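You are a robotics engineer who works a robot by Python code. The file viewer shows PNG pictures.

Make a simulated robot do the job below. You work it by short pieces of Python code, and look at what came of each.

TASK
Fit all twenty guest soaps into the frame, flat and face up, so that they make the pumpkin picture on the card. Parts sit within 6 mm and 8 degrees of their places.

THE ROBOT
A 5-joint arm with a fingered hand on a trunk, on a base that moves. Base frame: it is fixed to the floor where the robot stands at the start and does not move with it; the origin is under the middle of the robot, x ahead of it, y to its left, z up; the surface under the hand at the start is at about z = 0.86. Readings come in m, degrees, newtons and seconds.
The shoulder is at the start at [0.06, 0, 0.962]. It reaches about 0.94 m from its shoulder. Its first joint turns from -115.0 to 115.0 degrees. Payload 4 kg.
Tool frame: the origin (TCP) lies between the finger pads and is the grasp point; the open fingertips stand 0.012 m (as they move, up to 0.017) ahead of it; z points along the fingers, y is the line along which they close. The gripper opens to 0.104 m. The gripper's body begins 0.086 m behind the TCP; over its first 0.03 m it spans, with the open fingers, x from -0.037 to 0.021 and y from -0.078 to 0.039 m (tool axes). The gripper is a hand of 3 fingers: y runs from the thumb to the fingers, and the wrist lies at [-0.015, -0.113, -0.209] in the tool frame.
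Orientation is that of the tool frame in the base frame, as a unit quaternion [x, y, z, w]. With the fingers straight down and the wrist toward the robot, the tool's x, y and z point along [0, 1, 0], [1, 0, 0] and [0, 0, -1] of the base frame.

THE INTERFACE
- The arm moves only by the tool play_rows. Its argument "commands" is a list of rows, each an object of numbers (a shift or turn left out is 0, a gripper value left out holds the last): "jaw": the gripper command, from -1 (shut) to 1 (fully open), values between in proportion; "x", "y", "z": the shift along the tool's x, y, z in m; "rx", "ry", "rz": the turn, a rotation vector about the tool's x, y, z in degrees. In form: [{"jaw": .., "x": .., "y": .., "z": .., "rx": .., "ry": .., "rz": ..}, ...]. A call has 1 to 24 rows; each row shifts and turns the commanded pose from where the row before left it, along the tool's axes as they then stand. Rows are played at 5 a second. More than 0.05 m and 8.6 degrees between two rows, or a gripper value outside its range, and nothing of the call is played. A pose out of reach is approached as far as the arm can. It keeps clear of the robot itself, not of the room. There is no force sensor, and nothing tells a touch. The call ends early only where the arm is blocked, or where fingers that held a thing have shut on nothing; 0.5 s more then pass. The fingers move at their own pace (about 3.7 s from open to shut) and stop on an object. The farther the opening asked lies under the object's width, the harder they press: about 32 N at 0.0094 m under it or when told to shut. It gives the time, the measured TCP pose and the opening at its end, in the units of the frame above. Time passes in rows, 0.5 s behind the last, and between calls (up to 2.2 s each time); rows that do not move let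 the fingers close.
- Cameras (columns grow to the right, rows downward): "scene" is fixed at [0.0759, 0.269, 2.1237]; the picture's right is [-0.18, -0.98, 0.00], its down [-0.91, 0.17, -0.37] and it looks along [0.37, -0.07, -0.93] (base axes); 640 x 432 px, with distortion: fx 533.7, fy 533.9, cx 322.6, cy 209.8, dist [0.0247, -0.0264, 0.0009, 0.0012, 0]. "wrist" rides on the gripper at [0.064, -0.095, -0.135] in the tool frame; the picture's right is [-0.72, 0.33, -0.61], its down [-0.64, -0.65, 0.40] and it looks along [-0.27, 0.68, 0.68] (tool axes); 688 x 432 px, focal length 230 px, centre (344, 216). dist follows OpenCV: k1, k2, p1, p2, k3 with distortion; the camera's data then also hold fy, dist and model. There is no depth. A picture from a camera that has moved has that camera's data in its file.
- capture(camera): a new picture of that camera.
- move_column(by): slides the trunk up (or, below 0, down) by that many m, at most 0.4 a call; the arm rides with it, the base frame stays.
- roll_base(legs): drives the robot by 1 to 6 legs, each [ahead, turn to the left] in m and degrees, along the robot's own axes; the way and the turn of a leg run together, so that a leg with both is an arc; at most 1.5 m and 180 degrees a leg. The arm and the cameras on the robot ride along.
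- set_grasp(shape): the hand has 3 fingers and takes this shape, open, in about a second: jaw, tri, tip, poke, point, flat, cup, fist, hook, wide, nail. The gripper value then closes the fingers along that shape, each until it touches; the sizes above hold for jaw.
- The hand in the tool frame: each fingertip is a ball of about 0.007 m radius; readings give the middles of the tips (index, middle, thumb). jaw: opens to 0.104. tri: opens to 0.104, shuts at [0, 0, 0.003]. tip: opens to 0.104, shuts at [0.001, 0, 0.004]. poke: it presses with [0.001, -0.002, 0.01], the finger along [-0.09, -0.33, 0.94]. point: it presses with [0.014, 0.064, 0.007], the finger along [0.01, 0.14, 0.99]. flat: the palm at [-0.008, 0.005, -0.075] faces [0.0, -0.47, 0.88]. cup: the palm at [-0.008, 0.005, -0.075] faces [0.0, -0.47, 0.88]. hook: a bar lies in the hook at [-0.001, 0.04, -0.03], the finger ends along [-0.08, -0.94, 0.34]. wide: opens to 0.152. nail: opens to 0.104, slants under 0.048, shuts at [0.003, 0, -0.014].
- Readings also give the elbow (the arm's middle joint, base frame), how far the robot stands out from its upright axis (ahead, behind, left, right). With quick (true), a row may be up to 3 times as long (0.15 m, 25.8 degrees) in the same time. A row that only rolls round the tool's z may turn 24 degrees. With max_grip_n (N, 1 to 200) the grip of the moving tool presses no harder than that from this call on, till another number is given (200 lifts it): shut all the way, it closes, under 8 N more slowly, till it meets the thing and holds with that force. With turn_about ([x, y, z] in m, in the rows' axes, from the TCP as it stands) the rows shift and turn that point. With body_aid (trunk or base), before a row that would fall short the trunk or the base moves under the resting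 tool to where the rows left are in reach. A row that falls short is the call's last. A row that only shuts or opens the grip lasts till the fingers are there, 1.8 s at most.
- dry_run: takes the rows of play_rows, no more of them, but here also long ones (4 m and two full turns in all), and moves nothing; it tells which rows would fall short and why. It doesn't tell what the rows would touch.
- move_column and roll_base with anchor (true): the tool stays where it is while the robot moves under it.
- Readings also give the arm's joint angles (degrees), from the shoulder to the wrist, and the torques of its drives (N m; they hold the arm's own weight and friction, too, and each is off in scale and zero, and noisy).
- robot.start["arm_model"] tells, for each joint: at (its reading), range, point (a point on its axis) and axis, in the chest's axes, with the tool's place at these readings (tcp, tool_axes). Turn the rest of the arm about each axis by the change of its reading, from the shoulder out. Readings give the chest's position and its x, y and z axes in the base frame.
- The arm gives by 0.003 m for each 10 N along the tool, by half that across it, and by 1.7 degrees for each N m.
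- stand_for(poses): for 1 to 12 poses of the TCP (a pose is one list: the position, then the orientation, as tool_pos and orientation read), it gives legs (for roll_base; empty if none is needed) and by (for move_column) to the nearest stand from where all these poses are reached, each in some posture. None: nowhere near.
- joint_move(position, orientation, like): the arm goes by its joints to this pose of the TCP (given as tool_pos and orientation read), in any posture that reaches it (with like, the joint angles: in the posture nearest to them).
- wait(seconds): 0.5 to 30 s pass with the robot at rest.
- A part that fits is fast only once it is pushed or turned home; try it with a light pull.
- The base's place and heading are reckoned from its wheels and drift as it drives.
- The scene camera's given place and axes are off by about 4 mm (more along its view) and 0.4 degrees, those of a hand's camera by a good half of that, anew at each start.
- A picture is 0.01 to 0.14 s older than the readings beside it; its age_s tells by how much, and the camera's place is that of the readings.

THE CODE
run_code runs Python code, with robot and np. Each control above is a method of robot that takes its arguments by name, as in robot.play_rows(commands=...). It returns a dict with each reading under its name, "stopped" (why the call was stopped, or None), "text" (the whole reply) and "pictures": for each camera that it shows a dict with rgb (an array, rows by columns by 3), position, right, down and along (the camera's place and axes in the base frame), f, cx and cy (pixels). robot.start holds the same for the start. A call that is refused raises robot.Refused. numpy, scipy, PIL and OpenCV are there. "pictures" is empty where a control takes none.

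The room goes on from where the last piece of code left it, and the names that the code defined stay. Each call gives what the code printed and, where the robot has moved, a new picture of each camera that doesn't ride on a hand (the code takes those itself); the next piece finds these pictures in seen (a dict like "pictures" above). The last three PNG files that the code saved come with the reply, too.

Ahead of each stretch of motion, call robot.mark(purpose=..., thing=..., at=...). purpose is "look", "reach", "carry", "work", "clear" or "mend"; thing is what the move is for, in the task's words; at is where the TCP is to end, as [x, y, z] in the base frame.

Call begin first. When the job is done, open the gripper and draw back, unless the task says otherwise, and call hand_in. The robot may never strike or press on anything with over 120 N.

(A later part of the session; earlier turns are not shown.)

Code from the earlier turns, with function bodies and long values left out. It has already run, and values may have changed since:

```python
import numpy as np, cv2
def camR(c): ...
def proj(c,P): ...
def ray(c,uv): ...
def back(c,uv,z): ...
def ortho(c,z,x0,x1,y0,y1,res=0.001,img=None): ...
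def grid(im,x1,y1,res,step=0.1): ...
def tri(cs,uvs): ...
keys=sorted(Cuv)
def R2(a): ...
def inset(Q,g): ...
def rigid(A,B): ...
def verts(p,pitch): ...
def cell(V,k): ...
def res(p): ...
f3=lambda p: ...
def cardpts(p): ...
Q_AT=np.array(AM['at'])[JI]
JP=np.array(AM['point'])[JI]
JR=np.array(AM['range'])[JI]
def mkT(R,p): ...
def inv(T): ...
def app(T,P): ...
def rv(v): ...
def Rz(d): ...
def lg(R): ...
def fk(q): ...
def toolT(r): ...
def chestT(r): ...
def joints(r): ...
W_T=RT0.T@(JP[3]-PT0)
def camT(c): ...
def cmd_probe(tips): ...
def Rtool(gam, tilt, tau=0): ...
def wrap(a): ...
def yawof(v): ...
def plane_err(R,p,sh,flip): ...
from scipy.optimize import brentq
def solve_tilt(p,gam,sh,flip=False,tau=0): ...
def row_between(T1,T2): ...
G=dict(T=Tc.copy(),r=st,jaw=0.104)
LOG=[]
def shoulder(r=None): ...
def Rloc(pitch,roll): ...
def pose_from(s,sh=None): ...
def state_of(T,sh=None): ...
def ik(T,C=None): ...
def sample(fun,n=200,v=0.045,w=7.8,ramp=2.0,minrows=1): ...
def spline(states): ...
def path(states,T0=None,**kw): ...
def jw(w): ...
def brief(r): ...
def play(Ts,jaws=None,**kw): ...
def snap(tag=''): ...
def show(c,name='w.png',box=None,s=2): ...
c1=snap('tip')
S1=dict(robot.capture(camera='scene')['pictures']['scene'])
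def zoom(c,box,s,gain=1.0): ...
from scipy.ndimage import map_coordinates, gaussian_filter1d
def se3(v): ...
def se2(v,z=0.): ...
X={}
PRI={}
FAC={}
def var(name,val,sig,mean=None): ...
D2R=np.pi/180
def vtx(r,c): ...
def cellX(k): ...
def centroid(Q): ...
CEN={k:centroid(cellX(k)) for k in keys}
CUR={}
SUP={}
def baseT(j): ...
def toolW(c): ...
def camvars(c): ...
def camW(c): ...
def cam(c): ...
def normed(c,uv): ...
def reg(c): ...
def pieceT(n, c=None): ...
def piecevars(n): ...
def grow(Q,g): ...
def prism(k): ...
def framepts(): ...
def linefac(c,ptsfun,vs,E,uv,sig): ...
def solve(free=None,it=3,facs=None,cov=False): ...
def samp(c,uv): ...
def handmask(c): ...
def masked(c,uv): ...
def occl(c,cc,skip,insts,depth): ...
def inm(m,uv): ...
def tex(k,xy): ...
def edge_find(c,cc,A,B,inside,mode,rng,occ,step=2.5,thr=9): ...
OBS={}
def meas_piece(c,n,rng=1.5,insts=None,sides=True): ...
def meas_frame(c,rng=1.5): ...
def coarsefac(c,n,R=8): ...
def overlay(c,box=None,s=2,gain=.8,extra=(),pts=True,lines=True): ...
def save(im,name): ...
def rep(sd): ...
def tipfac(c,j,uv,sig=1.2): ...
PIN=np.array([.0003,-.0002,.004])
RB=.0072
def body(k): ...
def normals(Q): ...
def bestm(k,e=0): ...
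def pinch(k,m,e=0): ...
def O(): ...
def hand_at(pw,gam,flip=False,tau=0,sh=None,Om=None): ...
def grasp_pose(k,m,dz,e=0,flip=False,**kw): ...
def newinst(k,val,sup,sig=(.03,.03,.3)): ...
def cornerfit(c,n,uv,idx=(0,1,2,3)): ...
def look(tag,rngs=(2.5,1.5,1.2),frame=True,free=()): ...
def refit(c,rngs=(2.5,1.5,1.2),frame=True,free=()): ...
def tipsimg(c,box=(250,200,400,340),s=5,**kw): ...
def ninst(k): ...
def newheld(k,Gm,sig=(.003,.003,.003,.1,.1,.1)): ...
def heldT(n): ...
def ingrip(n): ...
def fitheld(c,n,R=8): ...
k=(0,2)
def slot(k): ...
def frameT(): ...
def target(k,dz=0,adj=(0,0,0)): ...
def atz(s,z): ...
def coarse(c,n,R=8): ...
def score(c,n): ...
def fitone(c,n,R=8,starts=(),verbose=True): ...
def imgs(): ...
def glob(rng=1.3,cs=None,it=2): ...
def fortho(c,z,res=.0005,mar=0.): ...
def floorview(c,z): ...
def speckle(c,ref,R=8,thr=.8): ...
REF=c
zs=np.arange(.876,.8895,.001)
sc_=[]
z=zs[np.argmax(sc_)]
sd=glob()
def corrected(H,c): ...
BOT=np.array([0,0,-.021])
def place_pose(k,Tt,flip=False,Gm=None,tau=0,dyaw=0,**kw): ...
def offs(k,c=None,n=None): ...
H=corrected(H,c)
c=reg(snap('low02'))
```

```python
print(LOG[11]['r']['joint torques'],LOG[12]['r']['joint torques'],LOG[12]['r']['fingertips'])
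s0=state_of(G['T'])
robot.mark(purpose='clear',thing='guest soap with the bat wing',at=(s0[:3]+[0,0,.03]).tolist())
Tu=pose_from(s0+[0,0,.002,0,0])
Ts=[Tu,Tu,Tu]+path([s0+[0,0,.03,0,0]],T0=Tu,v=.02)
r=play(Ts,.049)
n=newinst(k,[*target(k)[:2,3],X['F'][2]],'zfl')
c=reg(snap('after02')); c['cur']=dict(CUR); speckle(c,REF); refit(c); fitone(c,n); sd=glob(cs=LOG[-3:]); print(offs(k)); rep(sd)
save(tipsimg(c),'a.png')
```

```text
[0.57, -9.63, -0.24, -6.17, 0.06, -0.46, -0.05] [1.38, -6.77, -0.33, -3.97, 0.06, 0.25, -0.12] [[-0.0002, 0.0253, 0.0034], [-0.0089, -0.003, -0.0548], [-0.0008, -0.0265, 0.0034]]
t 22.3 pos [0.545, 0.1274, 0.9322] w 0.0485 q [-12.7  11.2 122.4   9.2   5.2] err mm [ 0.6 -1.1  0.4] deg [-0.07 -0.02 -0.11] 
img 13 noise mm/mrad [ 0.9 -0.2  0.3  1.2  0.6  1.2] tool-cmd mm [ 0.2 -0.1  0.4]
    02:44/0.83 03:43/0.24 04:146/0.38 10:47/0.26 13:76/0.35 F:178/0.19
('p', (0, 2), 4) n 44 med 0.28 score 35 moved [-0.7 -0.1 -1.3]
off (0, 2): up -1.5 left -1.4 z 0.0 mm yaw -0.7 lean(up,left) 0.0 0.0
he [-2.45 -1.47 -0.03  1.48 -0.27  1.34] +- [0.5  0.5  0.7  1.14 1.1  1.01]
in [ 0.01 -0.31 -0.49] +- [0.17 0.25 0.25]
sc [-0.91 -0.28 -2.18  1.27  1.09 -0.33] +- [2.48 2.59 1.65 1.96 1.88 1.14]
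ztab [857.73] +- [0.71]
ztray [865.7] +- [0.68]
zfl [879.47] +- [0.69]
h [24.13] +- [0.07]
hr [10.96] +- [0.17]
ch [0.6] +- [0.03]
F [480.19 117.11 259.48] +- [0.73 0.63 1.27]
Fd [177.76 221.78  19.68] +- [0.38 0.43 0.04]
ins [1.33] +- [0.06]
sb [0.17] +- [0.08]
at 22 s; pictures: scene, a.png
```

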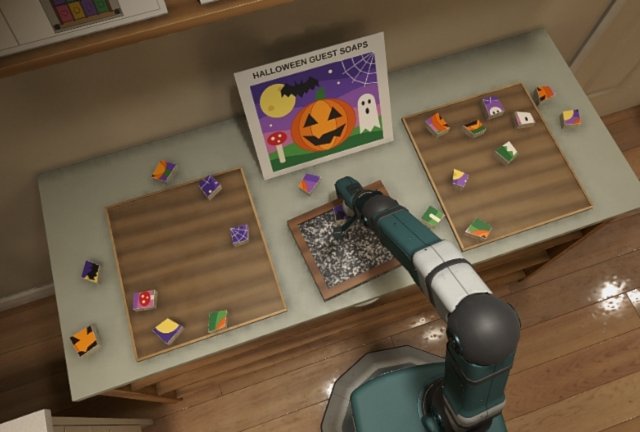

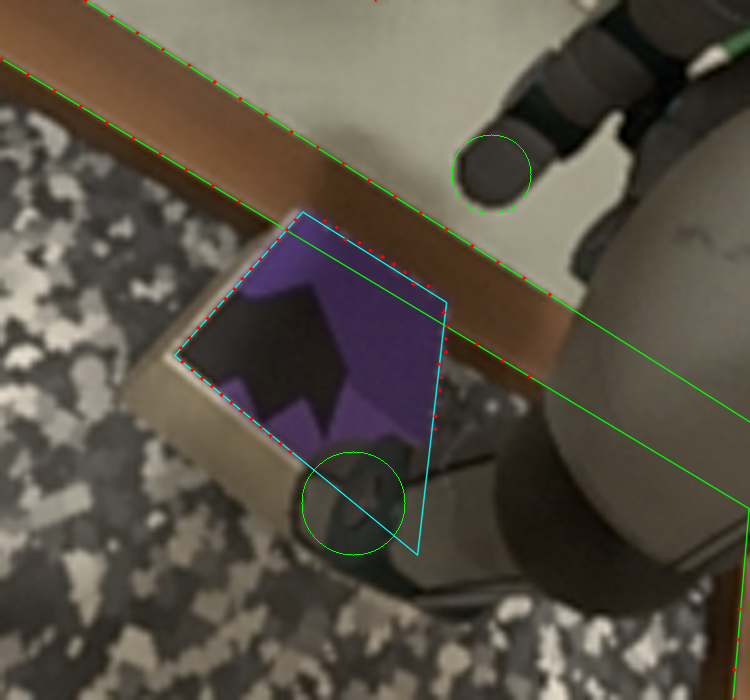

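```python
cT=LOG[12]
FAC['touch',12]=([('n',12),'zfl','hr'],lambda:np.array([(app(toolW(cT),[0,.026,.0037])[2]-.0068-X['zfl'][0]-X['hr'][0])/.001]),False)
def centrefac(n,e=0):
    def f():
        Q=body(n[1]); nn=normals(Q); Gi=inv(heldT(n)); p=app(Gi,PIN)[:2]; d=Gi[:2,1]
        return np.array([sum((nn[i]@(Q[i]-p)+RB)/(nn[i]@d) for i in (e,(e+2)%4))/2/.001])
    FAC['ctr',n]=([n],f,False)
centrefac(('g',(0,2),2))
sd=solve(it=3,cov=True); rep(sd); print(FAC['touch',12][1](),FAC['ctr',('g',(0,2),2)][1]()); print(offs((0,2)))
S2=seen['scene']
save(zoom(S2,(300,320,540,432),5,.6),'a.png')
for uv in [(322,425),(326,392),(352,360),(385,347),(430,346),(500,425)]: print(uv,[back(cam(S1),uv,z)[:2].round(3) for z in (0.05,.15,.25)])
print([ (c['r']['stands out']) for c in LOG if 'r' in c][-3:])
```

```text
he [-2.47 -1.51 -1.24  1.43 -0.28  1.51] +- [0.48 0.47 0.63 1.14 1.1  1.01]
in [ 0.03 -0.3  -0.48] +- [0.17 0.25 0.25]
sc [-0.18 -0.12 -1.41  0.94  0.53 -0.21] +- [2.47 2.59 1.61 1.96 1.87 1.14]
ztab [858.84] +- [0.64]
ztray [866.78] +- [0.6]
zfl [880.63] +- [0.61]
h [24.09] +- [0.07]
hr [11.] +- [0.17]
ch [0.61] +- [0.03]
F [479.19 117.46 259.32] +- [0.67 0.62 1.27]
Fd [177.42 221.25  19.63] +- [0.37 0.41 0.04]
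ins [1.37] +- [0.06]
sb [0.15] +- [0.08]
[2.54846819] [1.18845991]
off (0, 2): up -1.4 left -1.4 z 0.0 mm yaw -0.7 lean(up,left) 0.0 0.0
(322, 425) [array([0.076, 0.271]), array([0.076, 0.27 ]), array([0.076, 0.27 ])]
(326, 392) [array([0.183, 0.236]), array([0.178, 0.237]), array([0.173, 0.239])]
(352, 360) [array([0.277, 0.118]), array([0.267, 0.126]), array([0.257, 0.133])]
(385, 347) [array([ 0.301, -0.014]), array([ 0.29 , -0.001]), array([0.279, 0.013])]
(430, 346) [array([ 0.273, -0.183]), array([ 0.264, -0.161]), array([ 0.254, -0.139])]
(500, 425) [array([-0.039, -0.357]), array([-0.034, -0.327]), array([-0.028, -0.297])]
[[0.596, 0.286, 0.326, 0.326], [0.594, 0.286, 0.326, 0.326], [0.597, 0.286, 0.326, 0.326]]
at 22 s; pictures: a.png
```

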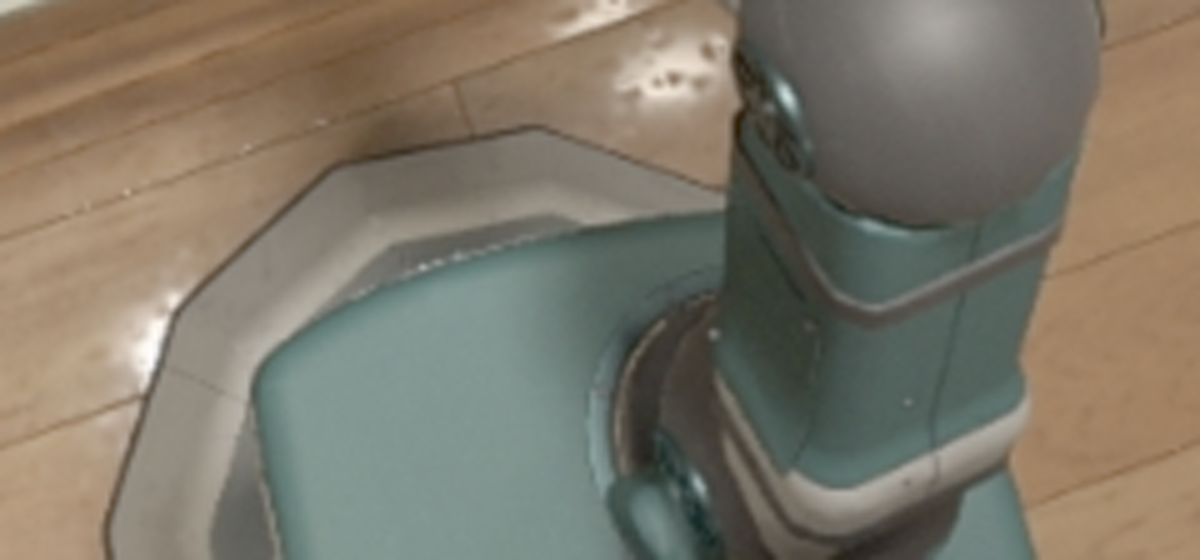

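```python
NAME={(0,0):'upper left moon',(0,1):'bat on the moon',(0,2):'bat wing',(0,3):'two stars',(0,4):'cobweb',(1,0):'lower left moon',(1,1):'lower right moon',(1,2):'pumpkin stalk',(1,3):'pumpkin shoulder',(1,4):"ghost's head",(2,0):'toadstool cap',(2,1):'left pumpkin cheek',(2,2):'pumpkin face',(2,3):'right pumpkin cheek',(2,4):"ghost's body",(3,0):'toadstool stem',(3,1):'lower left pumpkin',(3,2):'pumpkin chin',(3,3):'lower right pumpkin',(3,4):"ghost's hem"}
def mark(p,k,at): robot.mark(purpose=p,thing='guest soap with the '+NAME[k],at=[float(x) for x in at[:3]])
def checkpath(Ts,step=3):
    for T in Ts[::step]+Ts[-1:]:
        q,e,ok=ik(T)
        if e>.004 or not ok: print('IK?',T[:3,3].round(3),q.round(1),round(e,4)); return False
    return True
def ik(T,C=None):
    C=chestT(G['r']) if C is None else C
    Tl=inv(C)@T; s=state_of(Tl,JP[1][:2]); wv=app(Tl,W_T)-JP[1]; b=yawof(wv)
    a1=JP[2]-JP[1]; a2=JP[3]-JP[2]; l1=np.linalg.norm(a1); l2=np.linalg.norm(a2); ang=lambda v:np.degrees(np.arctan2(np.hypot(v[0],v[1]),v[2]))
    d=np.linalg.norm(wv); e=max(0,d-l1-l2+.004+.003); d=min(d,l1+l2-1e-6)
    t1=ang(wv)-np.degrees(np.arccos((l1*l1+d*d-l2*l2)/(2*l1*d))); t2=ang(wv)+np.degrees(np.arccos((l2*l2+d*d-l1*l1)/(2*l2*d)))
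    q2=t1-ang(a1)+Q_AT[1]; q24=t2-ang(a2)+Q_AT[1]+Q_AT[2]; q=np.array([-b,q2,q24-q2,143+s[3]-q24,s[4]])
    return q,e,bool(np.all(q>JR[:,0])and np.all(q<JR[:,1]))
ZT=0.95
def approach(k,m,e=0,flip=False,zt=None,dry=False,v=.045,wo=.018):
    H,t,w=grasp_pose(k,m,.024,e,flip); s0=state_of(G['T']); s1=state_of(H); zt=zt or ZT
    Ts=path([atz(s0,max(zt,s0[2])),atz(s1,zt),s1],v=v,ramp=2.5); print('tilt %.1f w %.4f rows %d'%(t,w,len(Ts)),ik(H)[0].round(1))
    assert checkpath(Ts)
    if dry: return Ts
    mark('reach',k,H[:3,3]-[0,0,.028]); play(Ts,w+wo)
    c=reg(snap('hover')); c['cur']=dict(CUR); locate(c,k); return c
def locate(c,k,R=10):
    cf=[z[0] for z in (coarsefac(c,n,R) for n in c['cur'].values() if n[0]=='p') if z and z[2]<.25]
    solve([('n',c['i']),('b',c['stand'])],3,[(f[0],f[1],True) for f in cf])
    for kk,n in c['cur'].items():
        if n[0]=='p' and SUP[n]!='zfl' and (kk==k or sum(1 for key in FAC if key[1]==n)<2): fitone(c,n,6,verbose=kk==k)
    solve(it=2); refit(c,(1.5,1.2))
print(ik(G['T']))
k=(0,3); m=bestm(k,1); print(m)
c=approach(k,m,1)
save(tipsimg(c,(200,160,440,360),4),'a.png')
```

```text
(array([-12.78834885,  11.17257548, 122.44273059,   9.09606344,   5.38388276]), 0, True)
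-80.90075946767698
tilt -1.2 w 0.0426 rows 11 [-34.8  56.8  48.5  37.7  -2. ]
t 24.9 pos [0.6837, 0.4501, 0.9196] w 0.0577 q [-34.8  56.7  48.4  38.   -1.9] err mm [-0.4 -0.2  0.7] deg [0.05 0.01 0.12] 
('p', (0, 3), 0) n 93 med 0.77 score 84 moved [-0.  -0.2  0.1]
('p', (1, 1), 0) not seen
('p', (1, 4), 0) not seen
('p', (2, 1), 0) not seen
('p', (2, 3), 0) not seen
('p', (2, 4), 0) not seen
('p', (3, 0), 0) not seen
('p', (3, 2), 0) not seen
('p', (3, 3), 0) not seen
('p', (3, 4), 0) not seen
img 14 noise mm/mrad [ 0.6  0.8  0.2 -0.6  0.4 -0.3] tool-cmd mm [0.3 0.7 0.9]
    03:94/0.23 12:81/0.36
at 25 s; pictures: scene, a.png
```

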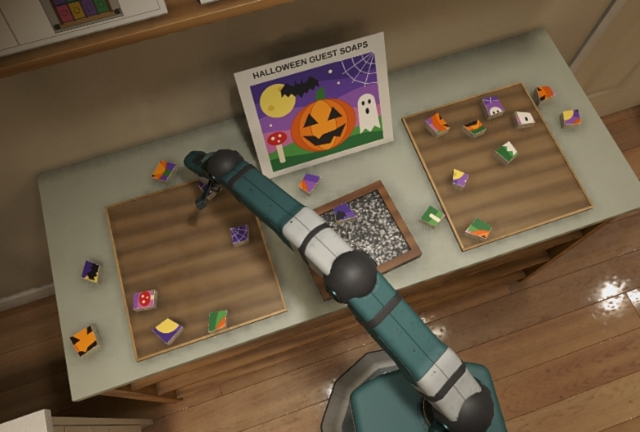

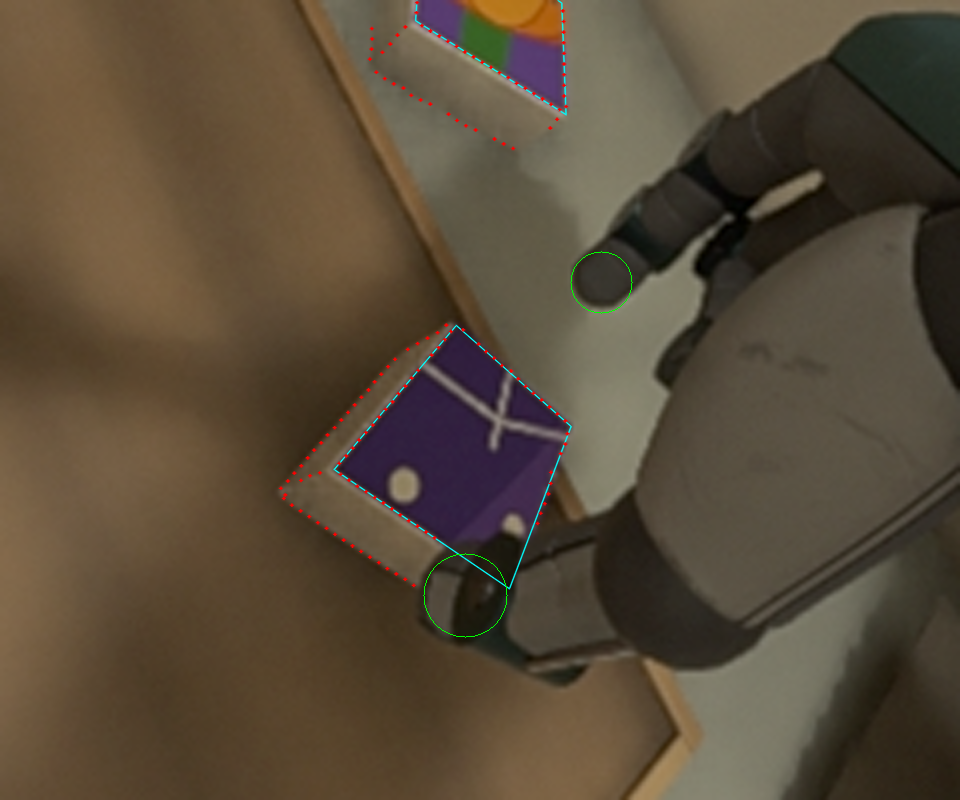

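```python
def locate(c,k,R=10):
    cf=[z[0] for z in (coarsefac(c,n,R) for n in c['cur'].values() if n[0]=='p') if z and z[2]<.25]
    solve([('n',c['i']),('b',c['stand'])],3,[(f[0],f[1],True) for f in cf])
    for kk,n in c['cur'].items():
        if n[0]=='p' and SUP[n]!='zfl' and (kk==k or sum(1 for key in FAC if key[1]==n)<2) and meas_piece(c,n,3): fitone(c,n,6,verbose=kk==k)
    solve(it=2); refit(c,(1.5,1.2))
GN=4
def grip(k,m,c,depth,e=0,flip=False):
    H,t,w=grasp_pose(k,m,-depth,e,flip); s1=state_of(H)-[0,0,.0005,0,0]
    Ts=path([s1+[0,0,.015,0,0],s1],v=.016)
    r=play(Ts+[Ts[-1]],[None]*(len(Ts)-2)+[w+.010]*2+[w-.005],max_grip_n=GN); print('w %.4f'%w,r['fingertips'])
    c=reg(snap('grip')); c['cur']=dict(CUR); old=c['cur'].pop(k); refit(c)
    n=newheld(k,inv(toolW(c))@pieceT(old),(.004,.004,.0007,.01,.01,.15)); c['cur'][k]=n; fitone(c,n); return c
def twist(dgam,dp=(0,0,0),flip=False,T0=None,tau=0,**kw):
    T0=G['T'] if T0 is None else T0; p=app(T0,PIN); g=yawof(T0[:3,1]); I=np.eye(4)
    return sample(lambda u:hand_at(p+u*np.array(dp),g+u*dgam,flip,tau*u,Om=I)[0],n=40,**kw)
def reheld(k,c0,tag,flat=True):
    # soap kept flat on its support while the hand turned
    Gm=heldT(CUR[k]); c=reg(snap(tag)); c['cur']=dict(CUR); del c['cur'][k]; refit(c)
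    if flat:
        up=toolW(c)[2,:3]; u0=Gm[:3,2]; a=np.arctan2(up[0],-up[2])-np.arctan2(u0[0],-u0[2])
        Gm=mkT(np.eye(3),PIN)@mkT(rv([0,-a,0]),[0,0,0])@mkT(np.eye(3),-PIN)@Gm
    n=newheld(k,Gm); c['cur'][k]=n; fitone(c,n); T=pieceT(n,c)
    print('soap at',T[:3,3].round(4),'up dir %.1f lean %.1f'%(yawof(T[:3,0]),np.degrees(np.arccos(T[2,2])))); return c
c=grip(k,m,c,.006,1); im0=tipsimg(c,(240,180,420,350),4)
assert abs(G['r']['gripper_width']-pinch(k,m,1)[1])<.003
mark('work',k,G['T'][:3,3]+[-.012,-.004,0])
Ts=twist(-27,(-.012,-.004,-.0005),w=6); print(len(Ts)); r=play(Ts); print(r['fingertips'],r['joint torques'])
c=reheld(k,c,'tw')
save(np.hstack([im0,tipsimg(c,(240,180,420,350),4)]),'a.png')
```

```text
t 27.2 pos [0.6842, 0.452, 0.8887] w 0.04 q [-34.8  58.7  49.8  34.5  -1.9] err mm [0.3 2.  0.2] deg [-0.06  0.06  0.1 ] 
w 0.0426 [[0.0005, 0.0267, 0.0037], [-0.0089, -0.0036, -0.051], [0.0, -0.028, 0.0028]]
img 15 noise mm/mrad [ 0.2  0.5 -0.2 -0.3  0.6  0. ] tool-cmd mm [0.9 2.1 0.3]
    12:87/0.24
('g', (0, 3), 1) n 72 med 0.14 score 69 moved [ 0.6 -2.3  0.5 -0.2 -0.3 -0.5]
pinch in soap frame mm [ 0.8  0.3 -6.7] yaw of closing line -80.4 side tilt -1.3 tau 0.2
8
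t 29.3 pos [0.6712, 0.4448, 0.888] w 0.0393 q [-33.6  51.1  67.3  20.4  30.8] err mm [-0.9  0.3  0.4] deg [ 0.12 -0.18 -0.09] 
[[0.0005, 0.0267, 0.0037], [-0.0097, -0.0044, -0.0555], [0.0, -0.028, 0.0028]] [0.1, -15.64, -0.3, -7.32, 0.08, -0.39, 0.02]
img 16 noise mm/mrad [ 0.5  0.2 -0.3  0.1  0.7  0.2] tool-cmd mm [-0.1  0.4  1. ]
    12:88/0.37
('g', (0, 3), 2) n 49 med 0.13 score 48 moved [-0.5  0.5  1.4  0.  -0.6  0.4]
pinch in soap frame mm [ 1.3 -0.2 -8.1] yaw of closing line -80.9 side tilt 19.2 tau 0.3
soap at [0.6714 0.4451 0.893 ] up dir 90.4 lean 0.7
at 29 s; pictures: scene, a.png
```

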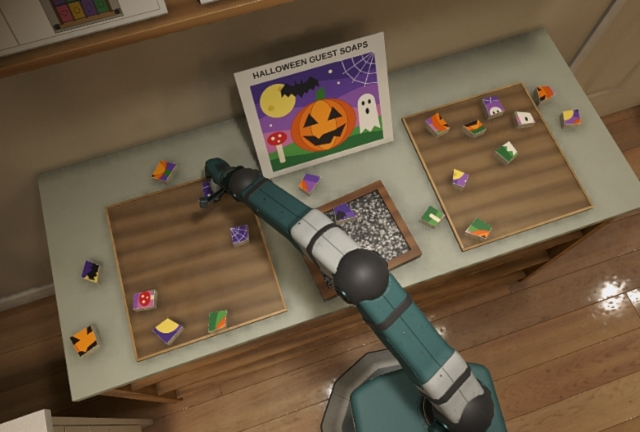

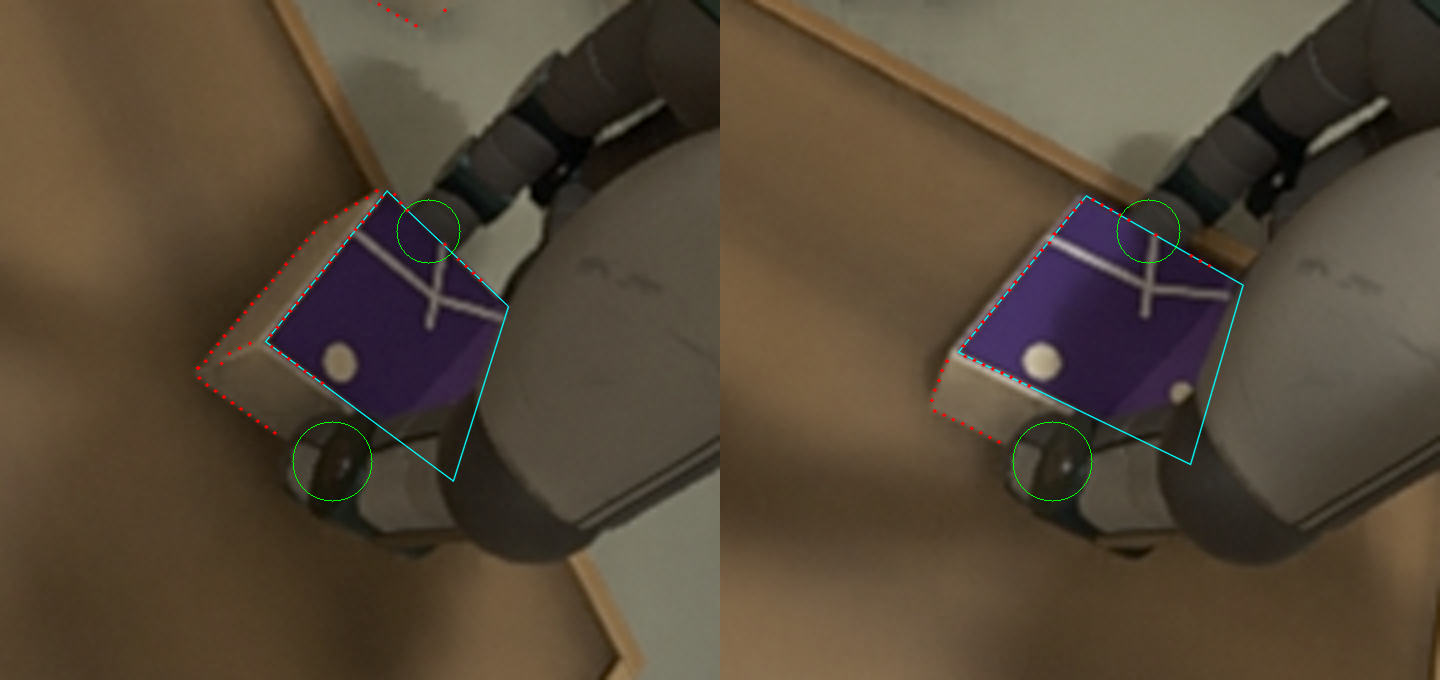

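```python
def restfac(c,n,sup,sz=.0004,sl=.012):
    def f(): T=pieceT(n,c); return np.array([(T[2,3]-X[sup][0]-X['h'][0])/sz,T[0,2]/sl,T[1,2]/sl])
    FAC[c['i'],'rest',n]=([n,('n',c['i']),sup,'h'],f,True)
restfac(LOG[15],('g',(0,3),1),'ztray'); restfac(LOG[16],('g',(0,3),2),'ztray'); restfac(LOG[9],('g',(0,2),2),'ztray')
solve(it=2); ingrip(CUR[k])
Ts=twist(-17,(-.006,0,0),w=6); print(len(Ts),state_of(Ts[-1])); r=play(Ts); print(r['fingertips'],r['joint torques'])
c=reheld(k,c,'tw'); restfac(c,CUR[k],'ztray'); solve([CUR[k],('n',c['i'])]); ingrip(CUR[k]); im0=tipsimg(c,(240,180,420,350),4)
def swing_over(k,c,sup,m,e=0,wo=.018):
    T=pieceT(CUR[k],c); w0=G['r']['gripper_width']; newinst(k,[*T[:2,3],yawof(T[:3,0])*D2R],sup)
    H,t,w=grasp_pose(k,m,.022,e); print('tilt %.1f w %.4f'%(t,w),ik(H)[0].round(1))
    T0=G['T']; p0=app(T0,PIN); p1=app(H,PIN); g0=yawof(T0[:3,1]); g1=g0+wrap(yawof(H[:3,1])-g0)
    sp=spline([np.r_[p0,g0],np.r_[p0+[0,0,.030],g0],np.r_[p0+[0,0,.030],g0+.2*(g1-g0)],np.r_[p1,g1]]); I=np.eye(4)
    Ts=sample(lambda u:hand_at(sp(u)[:3],sp(u)[3],Om=I)[0],n=80,v=.015,ramp=1.5); assert checkpath(Ts); print(len(Ts))
    mark('reach',k,H[:3,3]-[0,0,.026]); play([T0]+Ts,[w0+.008]+[max(w,w0)+wo]*len(Ts))
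    c=reg(snap('hover')); c['cur']=dict(CUR); locate(c,k); return c
if abs(r['gripper_width']-.040)<.003:
    m=bestm(k); c=swing_over(k,c,'ztray',m)
save(np.hstack([im0,tipsimg(c,(240,180,420,350),4)]),'a.png')
```

```text
pinch in soap frame mm [ 1.2  0.2 -7.4] yaw of closing line -80.8 side tilt 19.6 tau 0.2
7 [  0.66547223   0.44324466   0.8868105  -15.88292232  55.22824161]
t 31.1 pos [0.6656, 0.4428, 0.8867] w 0.0393 q [-33.3  46.8  83.6  -3.2  55.1] err mm [ 0.1 -0.4 -0.1] deg [ 0.08 -0.1  -0.  ] 
[[0.0005, 0.0267, 0.0037], [-0.0097, -0.0044, -0.0555], [0.0, -0.028, 0.0028]] [0.45, -14.85, -0.34, -6.8, 0.05, -0.39, -0.08]
img 17 noise mm/mrad [ 0.9 -0.4  0.4  0.3  0.3 -0.7] tool-cmd mm [-0.1  0.4  0.3]
    12:85/0.23
('g', (0, 3), 3) n 54 med 0.19 score 50 moved [-0.1  0.3  0.9  0.2 -0.8  1.2]
pinch in soap frame mm [ 1.1 -0.1 -8.3] yaw of closing line -82.0 side tilt 40.0 tau 0.1
soap at [0.6651 0.4454 0.8925] up dir 74.4 lean 0.9
pinch in soap frame mm [ 0.9  0.1 -7.8] yaw of closing line -81.8 side tilt 40.7 tau 0.2
tilt -41.5 w 0.0415 [-38.1  44.5  79.1   3.1 -55.8]
19
t 36.3 pos [0.6617, 0.4479, 0.9173] w 0.0586 q [-38.2  44.3  79.2   3.1 -55.6] err mm [-1.4  1.6  1.4] deg [-0.03  0.02  0.13] 
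('p', (0, 3), 4) n 114 med 0.24 score 107 moved [0.9 1.3 0.2]
img 18 noise mm/mrad [ 0.2 -0.2  0.2  1.1  1.7 -1.5] tool-cmd mm [-1.6  1.2  0.9]
    03:115/0.22 04:64/0.37 12:49/0.36
at 36 s; pictures: scene, a.png
```

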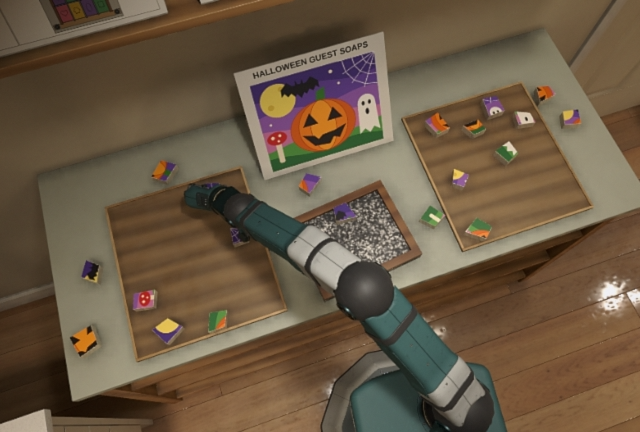

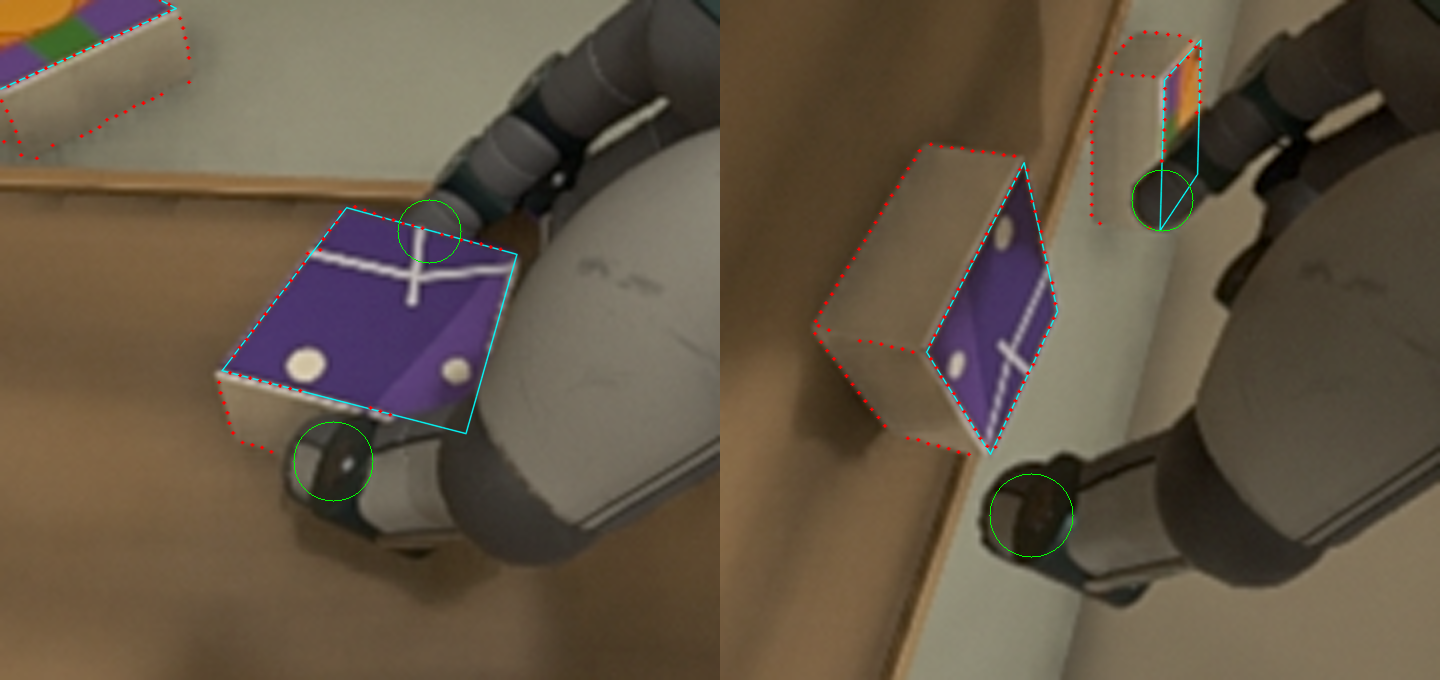

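```python
def plan_twist(k,flip=False,dp=(0,0,0),tau=0):
    # swivel that leaves the soap level when it hangs over its place
    Gm=heldT(CUR[k]); H,t,lean=place_pose(k,target(k,.012),flip,tau=tau)
    T0=G['T']; p=app(T0,PIN)+dp; g=yawof(T0[:3,1]); b=yawof(p[:2]-shoulder()[:2]); sh=shoulder()[:2]
    def f(x): R=Rtool(x,t,tau); return plane_err(R,p-R@PIN,sh,False)
    g1=brentq(f,b-70,b+70); print('place tilt %.1f swivel %.1f'%(t,wrap(g1-g)),ik(H)[0].round(1),ik(H)[1:]); return wrap(g1-g)
def do_twist(k,c,sup,flip=False,dp=(0,0,0),tau=0):
    d=plan_twist(k,flip,dp,tau)
    if abs(d)<1.5 and not tau: return c
    mark('work',k,G['T'][:3,3]+dp); Ts=twist(d,dp,w=7,tau=tau); assert checkpath(Ts); r=play(Ts); print(r['joint torques'])
    c=reheld(k,c,'tw'); restfac(c,CUR[k],sup); solve([CUR[k],('n',c['i'])]); ingrip(CUR[k]); return c
def grip2(k,m,c,depth,e=0):
    sup=SUP[CUR[k]]; c=grip(k,m,c,depth,e); restfac(c,CUR[k],sup); G['sup']=sup
    G['im0']=tipsimg(c,(240,180,420,350),4); save(G['im0'],'a.png')
    assert abs(G['r']['gripper_width']+.002-pinch(k,m,e)[1])<.0028; return c
sd=glob(cs=LOG[-4:]); rep(sd)
c=grip2(k,m,c,.0035); c=do_twist(k,c,G['sup'])
save(np.hstack([G['im0'],tipsimg(c,(240,180,420,350),4)]),'a.png')
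```

```text
he [-2.78 -1.33 -1.25  1.43 -0.13  1.95] +- [0.36 0.36 0.45 1.02 1.01 0.89]
in [ 0.06 -0.22 -0.6 ] +- [0.16 0.23 0.22]
sc [-0.25 -0.32 -0.2   0.39  0.73  0.11] +- [2.39 2.47 1.48 1.87 1.8  0.95]
ztab [858.65] +- [0.44]
ztray [866.62] +- [0.4]
zfl [880.47] +- [0.43]
h [24.07] +- [0.06]
hr [11.] +- [0.17]
ch [0.64] +- [0.02]
F [478.71 117.45 258.83] +- [0.53 0.47 1.04]
Fd [177.2  221.02  19.61] +- [0.35 0.38 0.04]
ins [1.38] +- [0.06]
sb [0.14] +- [0.08]
t 38.5 pos [0.6636, 0.4475, 0.8904] w 0.0392 q [-38.2  46.8  79.6  -0.1 -56.2] err mm [-0.3  0.3  0.5] deg [-0.05  0.05 -0.14] 
w 0.0415 [[0.0003, 0.025, 0.0043], [-0.0089, -0.0039, -0.0512], [0.001, -0.0278, 0.003]]
img 19 noise mm/mrad [-0.1  0.  -0.1 -0.2 -0.   0.1] tool-cmd mm [-0.8  0.5  0.3]
    12:28/0.42
('g', (0, 3), 5) n 62 med 0.23 score 58 moved [ 0.7  0.2  0.1  0.1  0.  -0.3]
pinch in soap frame mm [-0.4  0.7 -3.8] yaw of closing line 5.6 side tilt -42.0 tau -0.0
place tilt -8.9 swivel -32.1 [ -8.8  13.6 122.4   6.1 -14.6] (0, True)
t 40.7 pos [0.6662, 0.4469, 0.8921] w 0.0385 q [-36.   54.1  58.1  29.8 -14.5] err mm [ 0.  -0.   1.4] deg [0.13 0.04 0.21] 
[0.4, -16.42, -0.44, -7.55, 0.08, -0.31, -0.09]
img 20 noise mm/mrad [ 0.2 -0.4 -0.5 -1.1  1.  -0.7] tool-cmd mm [-0.3  1.1  1.1]
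    04:104/0.13 12:84/0.23
('g', (0, 3), 6) n 74 med 0.13 score 71 moved [-0.2  0.7  0.1  1.6  0.3  0.4]
pinch in soap frame mm [-0.1 -0.1 -3.9] yaw of closing line 5.2 side tilt -10.4 tau -0.1
soap at [0.6661 0.4478 0.8917] up dir 42.4 lean 1.6
pinch in soap frame mm [-0.4  0.1 -3.5] yaw of closing line 5.2 side tilt -10.4 tau -0.0
at 41 s; pictures: scene, a.png
```

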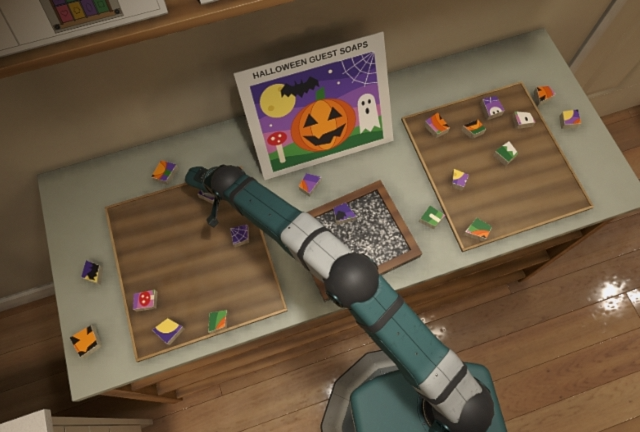

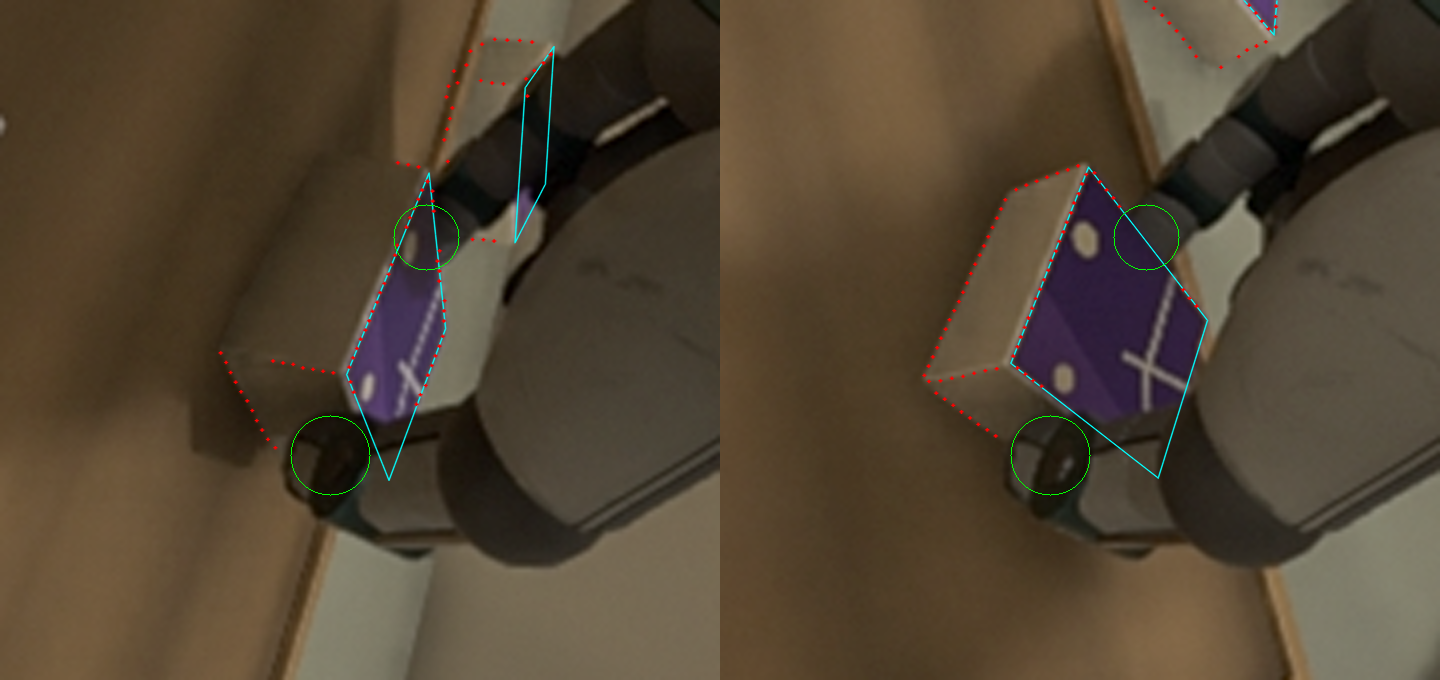

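```python
def polygap(A,B):
    # signed gap of two convex polygons (separating axes)
    best=-1
    for P,Q in ((A,B),(B,A)):
        e=np.roll(P,-1,0)-P; n=np.c_[-e[:,1],e[:,0]]; n/=np.linalg.norm(n,axis=1)[:,None]+1e-12
        n*=np.sign(((P-P.mean(0))*n).sum(1))[:,None]
        best=max(best,((Q@n.T).min(0)-(P*n).sum(1)).max())
    return best
def placed(): return [k for k in keys if CUR[k][0]=='p' and SUP[CUR[k]]=='zfl']
def gaps(k,T,zm=0.,allz=False,lim=.008):
    P=app(T,prism(k)); B=P[8:,:2]; zb=P[8:,2].min(); out={}
    for kk in keys:
        if kk==k: continue
        Q=app(pieceT(CUR[kk]),prism(kk))
        if (allz or zb<Q[0,2]+zm) and np.linalg.norm(Q[:,:2].mean(0)-B.mean(0))<.1:
            g=polygap(B,Q[4:8,:2])
            if g<lim: out[kk]=round(float(g*1e3),1)
    if allz or zb<X['zfl'][0]+X['hr'][0]+zm:
        F=app(inv(frameT()),P[8:]); a,b=X['Fd'][:2]/2
        if abs(F[:,0].mean())<a+.05 and abs(F[:,1].mean())<b+.05:
            for nm,g in (('U',a-F[:,0].max()),('D',a+F[:,0].min()),('L',b-F[:,1].max()),('R',b+F[:,1].min())):
                if g<lim: out[nm]=round(float(g*1e3),1)
    return out
def pathgaps(k,Ts,zm=.004):
    Gm=heldT(CUR[k]); out={}
    for T in Ts:
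        for kk,g in gaps(k,inv(O())@T@Gm,zm).items(): out[kk]=min(out.get(kk,99),g)
    return out
REFS=[REF]
def lookframe(tag,k=None,wide=False):
    c=reg(snap(tag)); c['cur']=dict(CUR); fr=[('n',c['i']),('b',c['stand'])]
    if wide:
        ns=[speckle(c,rf,R=24) for rf in REFS]; solve(fr,3)
    ns=[speckle(c,rf) for rf in REFS]; solve(fr,2); print('speckle',ns)
    refit(c)
    if k is not None: print(offs(k,c),gaps(k,pieceT(CUR[k],c),allz=True))
    return c
def carry(k,adj,dz,flip=False,zt=.975,tau=0):
    H,t,lean=place_pose(k,target(k,dz,adj),flip,tau=tau); s0=state_of(G['T']); s1=state_of(H); print('tilt %.1f lean %.1f'%(t,lean))
    Ts=path([atz(s0,s0[2]+.04),atz(s0,zt),atz(s1,zt),atz(s1,zt-.02),s1],v=.042,ramp=4)
    pg=pathgaps(k,Ts); print(len(Ts),pg); assert checkpath(Ts) and all(g>2.5 for g in pg.values())
    mark('carry',k,H[:3,3]-[0,0,dz]); r=play(Ts)
    c=lookframe('over',k); return c
c=carry(k,(-.004,-.005,0),.014); ingrip(CUR[k]); print(offs((0,2)))
save(tipsimg(c,(200,170,440,370),4),'a.png')
```

```text
tilt -8.4 lean 2.0
17 {(0, 2): 4.1, 'U': 5.4}
t 44.4 pos [0.5535, 0.0846, 0.9172] w 0.0385 q [ -9.1  12.5 123.1   6.5 -13.7] err mm [ 1.5  0.1 -1.8] deg [-0.12 -0.19  0.16] 
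speckle [128]
img 21 noise mm/mrad [ 0.2 -0.2 -1.1  0.2  2.8 -1.5] tool-cmd mm [ 0.5  1.  -0.8]
    02:60/0.33 03:38/0.64 13:81/0.24 14:30/0.49 21:46/0.58 32:61/0.33 F:158/0.19
off (0, 3): up -3.2 left -4.0 z 13.0 mm yaw -0.0 lean(up,left) 0.2 -2.5 {(0, 2): 3.3, 'U': 4.6}
pinch in soap frame mm [-0.5  0.1 -3.3] yaw of closing line 5.2 side tilt -10.7 tau -0.1
off (0, 2): up -1.5 left -1.4 z 0.0 mm yaw -1.1 lean(up,left) 0.0 0.0
at 44 s; pictures: scene, a.png
```

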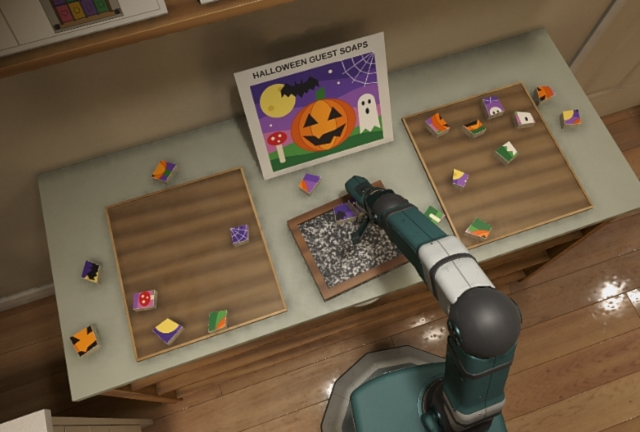

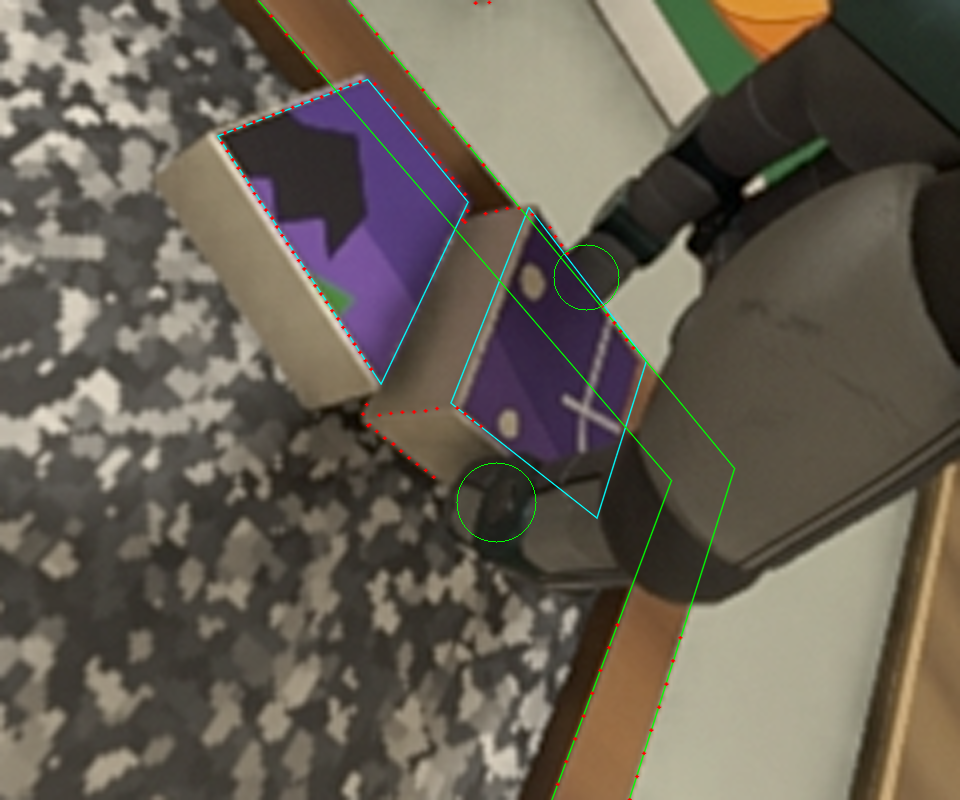

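```python
TP=mkT(np.eye(3),PIN); TPi=inv(TP)
def linkheld(n0,n1,sig=(.0004,.0003,.0004,.008,.15,.012)):
    sig=np.array(sig)
    def f(): D=TPi@heldT(n1)@inv(heldT(n0))@TP; return np.r_[D[:3,3],lg(D[:3,:3])]/sig
    FAC['lk',n1]=([n0,n1],f,False)
def vec6(T): return np.r_[T[:3,3],lg(T[:3,:3])]
def trackheld(c,k,pivots=(0,-5,5,-11,11)):
    n0=CUR[k]; FAC.pop((c['i'],n0),None); OBS.pop((c['i'],n0),None); Gm=heldT(n0)
    n=newheld(k,Gm,(.02,.02,.02,1,1,1)); c['cur'][k]=n; linkheld(n0,n); best=None
    for a in pivots:
        X[n]=vec6(inv(Gm)@TP@mkT(rv([0,a*D2R,0]),[0,0,0])@TPi@Gm)
        for rng in (3,2,1.5,1.2):
            if meas_piece(c,n,rng): solve([n],2,[FAC[c['i'],n],FAC['lk',n]])
        s=score(c,n)
        if best is None or s>best[0]+1: best=(s,X[n].copy())
    X[n]=best[1]; meas_piece(c,n,1.2); solve([n],2); f=FAC[c['i'],n][1]()
    print('held n %d score %.0f slip'%(len(f),best[0]),(vec6(TPi@heldT(n)@inv(Gm)@TP)*[1e3,1e3,1e3,57,57,57]).round(1)); ingrip(n)
def lookframe(tag,k=None,wide=False):
    c=reg(snap(tag)); c['cur']=dict(CUR); fr=[('n',c['i']),('b',c['stand'])]
    if k is not None: trackheld(c,k)
    if wide:
        ns=[speckle(c,rf,R=24) for rf in REFS]; solve(fr,3)
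    ns=[speckle(c,rf) for rf in REFS]; solve(fr,2); print('speckle',ns)
    refit(c)
    if k is not None: print(offs(k,c),gaps(k,pieceT(CUR[k],c),allz=True))
    return c
n0=CUR[k]; FAC.pop((c['i'],n0)); solve([n0],3); trackheld(c,k); refit(c); print(offs(k,c))
save(tipsimg(c,(200,170,440,370),4),'a.png')
for c_ in imgs():
    if 'Tc' in c_:
        d=((O()@toolW(c_))[:3,3]-c_['Tc'][:3,3])*1e3; b=yawof(c_['Tc'][:2,3]-[.06,0]); print(c_['i'],c_['tag'],(Rz(-b)@d).round(1),(Rz(-b)@lg(toolW(c_)[:3,:3]@c_['Tc'][:3,:3].T)/D2R).round(2),joints(c_['r']))
```

```text
held n 58 score 52 slip [-0.2 -0.2  0.   0.1  6.4 -0.9]
pinch in soap frame mm [-0.3  0.4 -3.4] yaw of closing line 4.3 side tilt -16.8 tau -0.3
img 21 noise mm/mrad [ 0.2 -0.2 -1.1  0.2  2.8 -1.5] tool-cmd mm [ 0.5  1.  -0.8]
    02:59/0.23 03:58/0.37 13:81/0.25 14:30/0.49 21:54/0.74 32:61/0.37 F:158/0.19
off (0, 3): up -3.5 left -2.4 z 13.2 mm yaw 1.0 lean(up,left) 0.9 -8.5
1 tip [-0.9  0.   0.7] [ 0.09 -0.09  0.03] [-35.5   0.6 107.   35.3   0.9]
3 hover02b [1.1 0.8 2.9] [-0.09 -0.05  0.14] [-46.4  53.3  43.2  46.1   8.8]
5 grip02 [0.  0.  1.1] [ 0.02 -0.22 -0.02] [-46.3  54.   47.6  41.    7.2]
7 hover02c [ 1.2  0.3 -0. ] [0.   0.21 0.03] [-51.   68.4  27.4  47.4  -0.2]
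8 down02 [ 0.6 -0.8  0.2] [ 0.01 -0.01 -0.1 ] [-51.   68.4  31.6  43.1  -0.3]
9 grip [ 0.6 -0.7  0.3] [ 0.01 -0.01 -0.08] [-51.   68.4  31.6  43.1  -0.3]
10 over02 [-0.1 -0.1  1.1] [ 0.15 -0.1  -0.1 ] [-12.9  10.4 122.   10.4   6.5]
11 low02 [ 0.9 -0.6  0.5] [-0.01  0.19  0.07] [-12.8  13.6 122.5   7.    5. ]
12 low02 [0.7 0.3 2.6] [ 0.01 -0.41  0.12] [-12.8  14.4 123.8   4.1   5.3]
13 after02 [-0.1 -0.7  0.4] [0.01 0.   0.02] [-12.7  11.2 122.4   9.2   5.2]
14 hover [0.4 0.4 0.9] [ 0.04 -0.02 -0.04] [-34.8  56.7  48.4  38.   -1.9]
15 grip [2.  1.1 0.1] [ 0.11 -0.04 -0.06] [-34.8  58.7  49.8  34.5  -1.9]
16 tw [0.1 0.1 0.6] [-0.06  0.05  0.08] [-33.6  51.1  67.3  20.4  30.8]
17 tw [0.3 0.3 0. ] [-0.05 -0.03  0.03] [-33.3  46.8  83.6  -3.2  55.1]
18 hover [-0.5  2.   0.9] [0.15 0.08 0.03] [-38.2  44.3  79.2   3.1 -55.6]
19 grip [-0.3  0.9  0.3] [0.11 0.12 0.1 ] [-38.2  46.8  79.6  -0.1 -56.2]
20 tw [0.4 1.1 1.1] [ 0.17 -0.04 -0.04] [-36.   54.1  58.1  29.8 -14.5]
21 over [ 0.6  0.9 -0.8] [ 0.15 -0.09  0.06] [ -9.1  12.5 123.1   6.5 -13.7]
at 44 s; pictures: a.png
```

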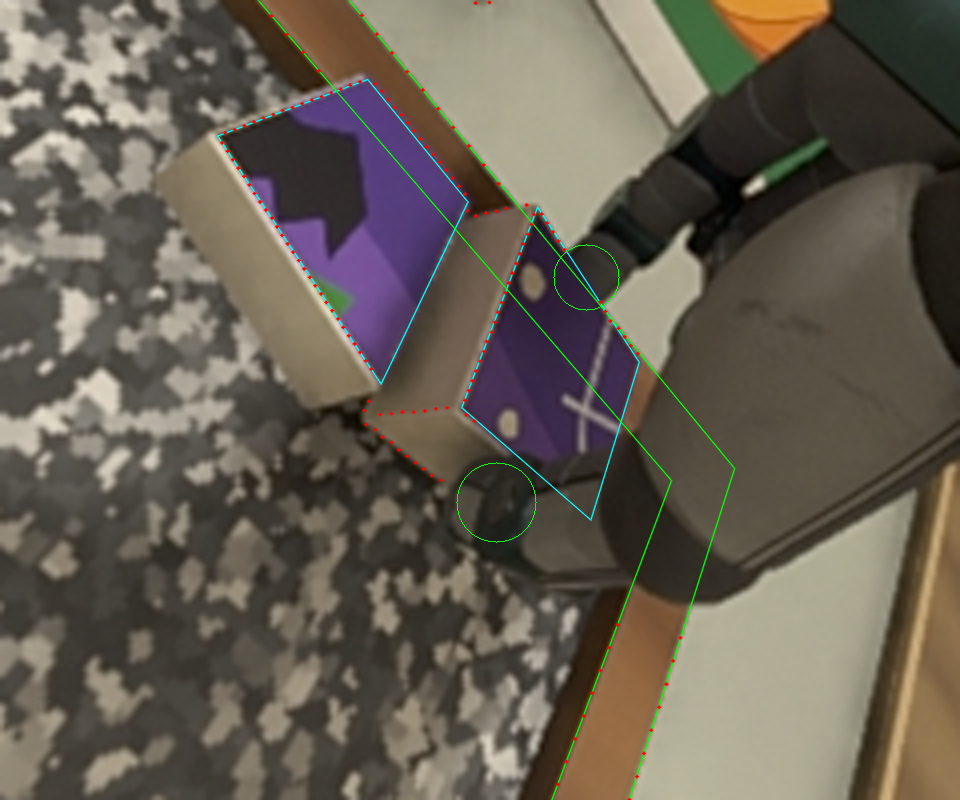

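```python
def lower(k,c,adj,dz,flip=False,via=None,Gm=None,gain=.5,tau=0,v=.008):
    H,t,lean=place_pose(k,target(k,dz,adj),flip,Gm=Gm,tau=tau)
    E=(O()@toolW(c))[:3,3]-c['Tc'][:3,3]; s1=state_of(H); s1[:3]-=gain*E+(1-gain)*np.array([.0004,.0002,.0005]); s0=state_of(G['T'])
    if abs(s1[4]-s0[4])>180: s1[4]+=360*np.sign(s0[4]-s1[4])
    if via=='down': mid=[atz(s0+.25*(s1-s0),s1[2])]*2
    elif via=='side': mid=[atz(s1,s0[2]-.2*(s0[2]-s1[2]))]
    else: mid=[]
    Ts=path(mid+[s1],v=v,ramp=1.5); r=play(Ts); print(r['joint torques']); return lookframe('low',k)
c=lower(k,c,(.0004,-.0003,0),.0003,via='down',Gm=heldT(n0))
save(tipsimg(c,(200,170,440,370),3),'a.png')
```

```text
t 45.8 pos [0.5536, 0.0897, 0.9064] w 0.039 q [ -9.6  14.3 122.8   5.4 -13.3] err mm [-0.9  0.3  0.8] deg [ 0.22 -0.09 -0.46] 
[-0.29, -9.2, -0.38, -5.78, 0.05, -0.42, 0.02]
held n 38 score 35 slip [ 0.3  0.3 -0.2 -0.  -4.   1.3]
pinch in soap frame mm [-0.6 -0.  -3.6] yaw of closing line 5.5 side tilt -12.8 tau 0.1
speckle [128]
img 22 noise mm/mrad [-0.1  0.2 -0.   0.3  1.2  1.6] tool-cmd mm [-0.4  0.5  1.3]
    02:49/1.26 03:38/0.21 13:88/0.26 14:30/0.59 21:50/0.53 32:61/0.38 F:166/0.20
off (0, 3): up -0.5 left 0.6 z 2.0 mm yaw -0.2 lean(up,left) 0.6 -4.8 {(0, 2): -0.8, 'U': 1.9}
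at 46 s; pictures: scene, a.png
```

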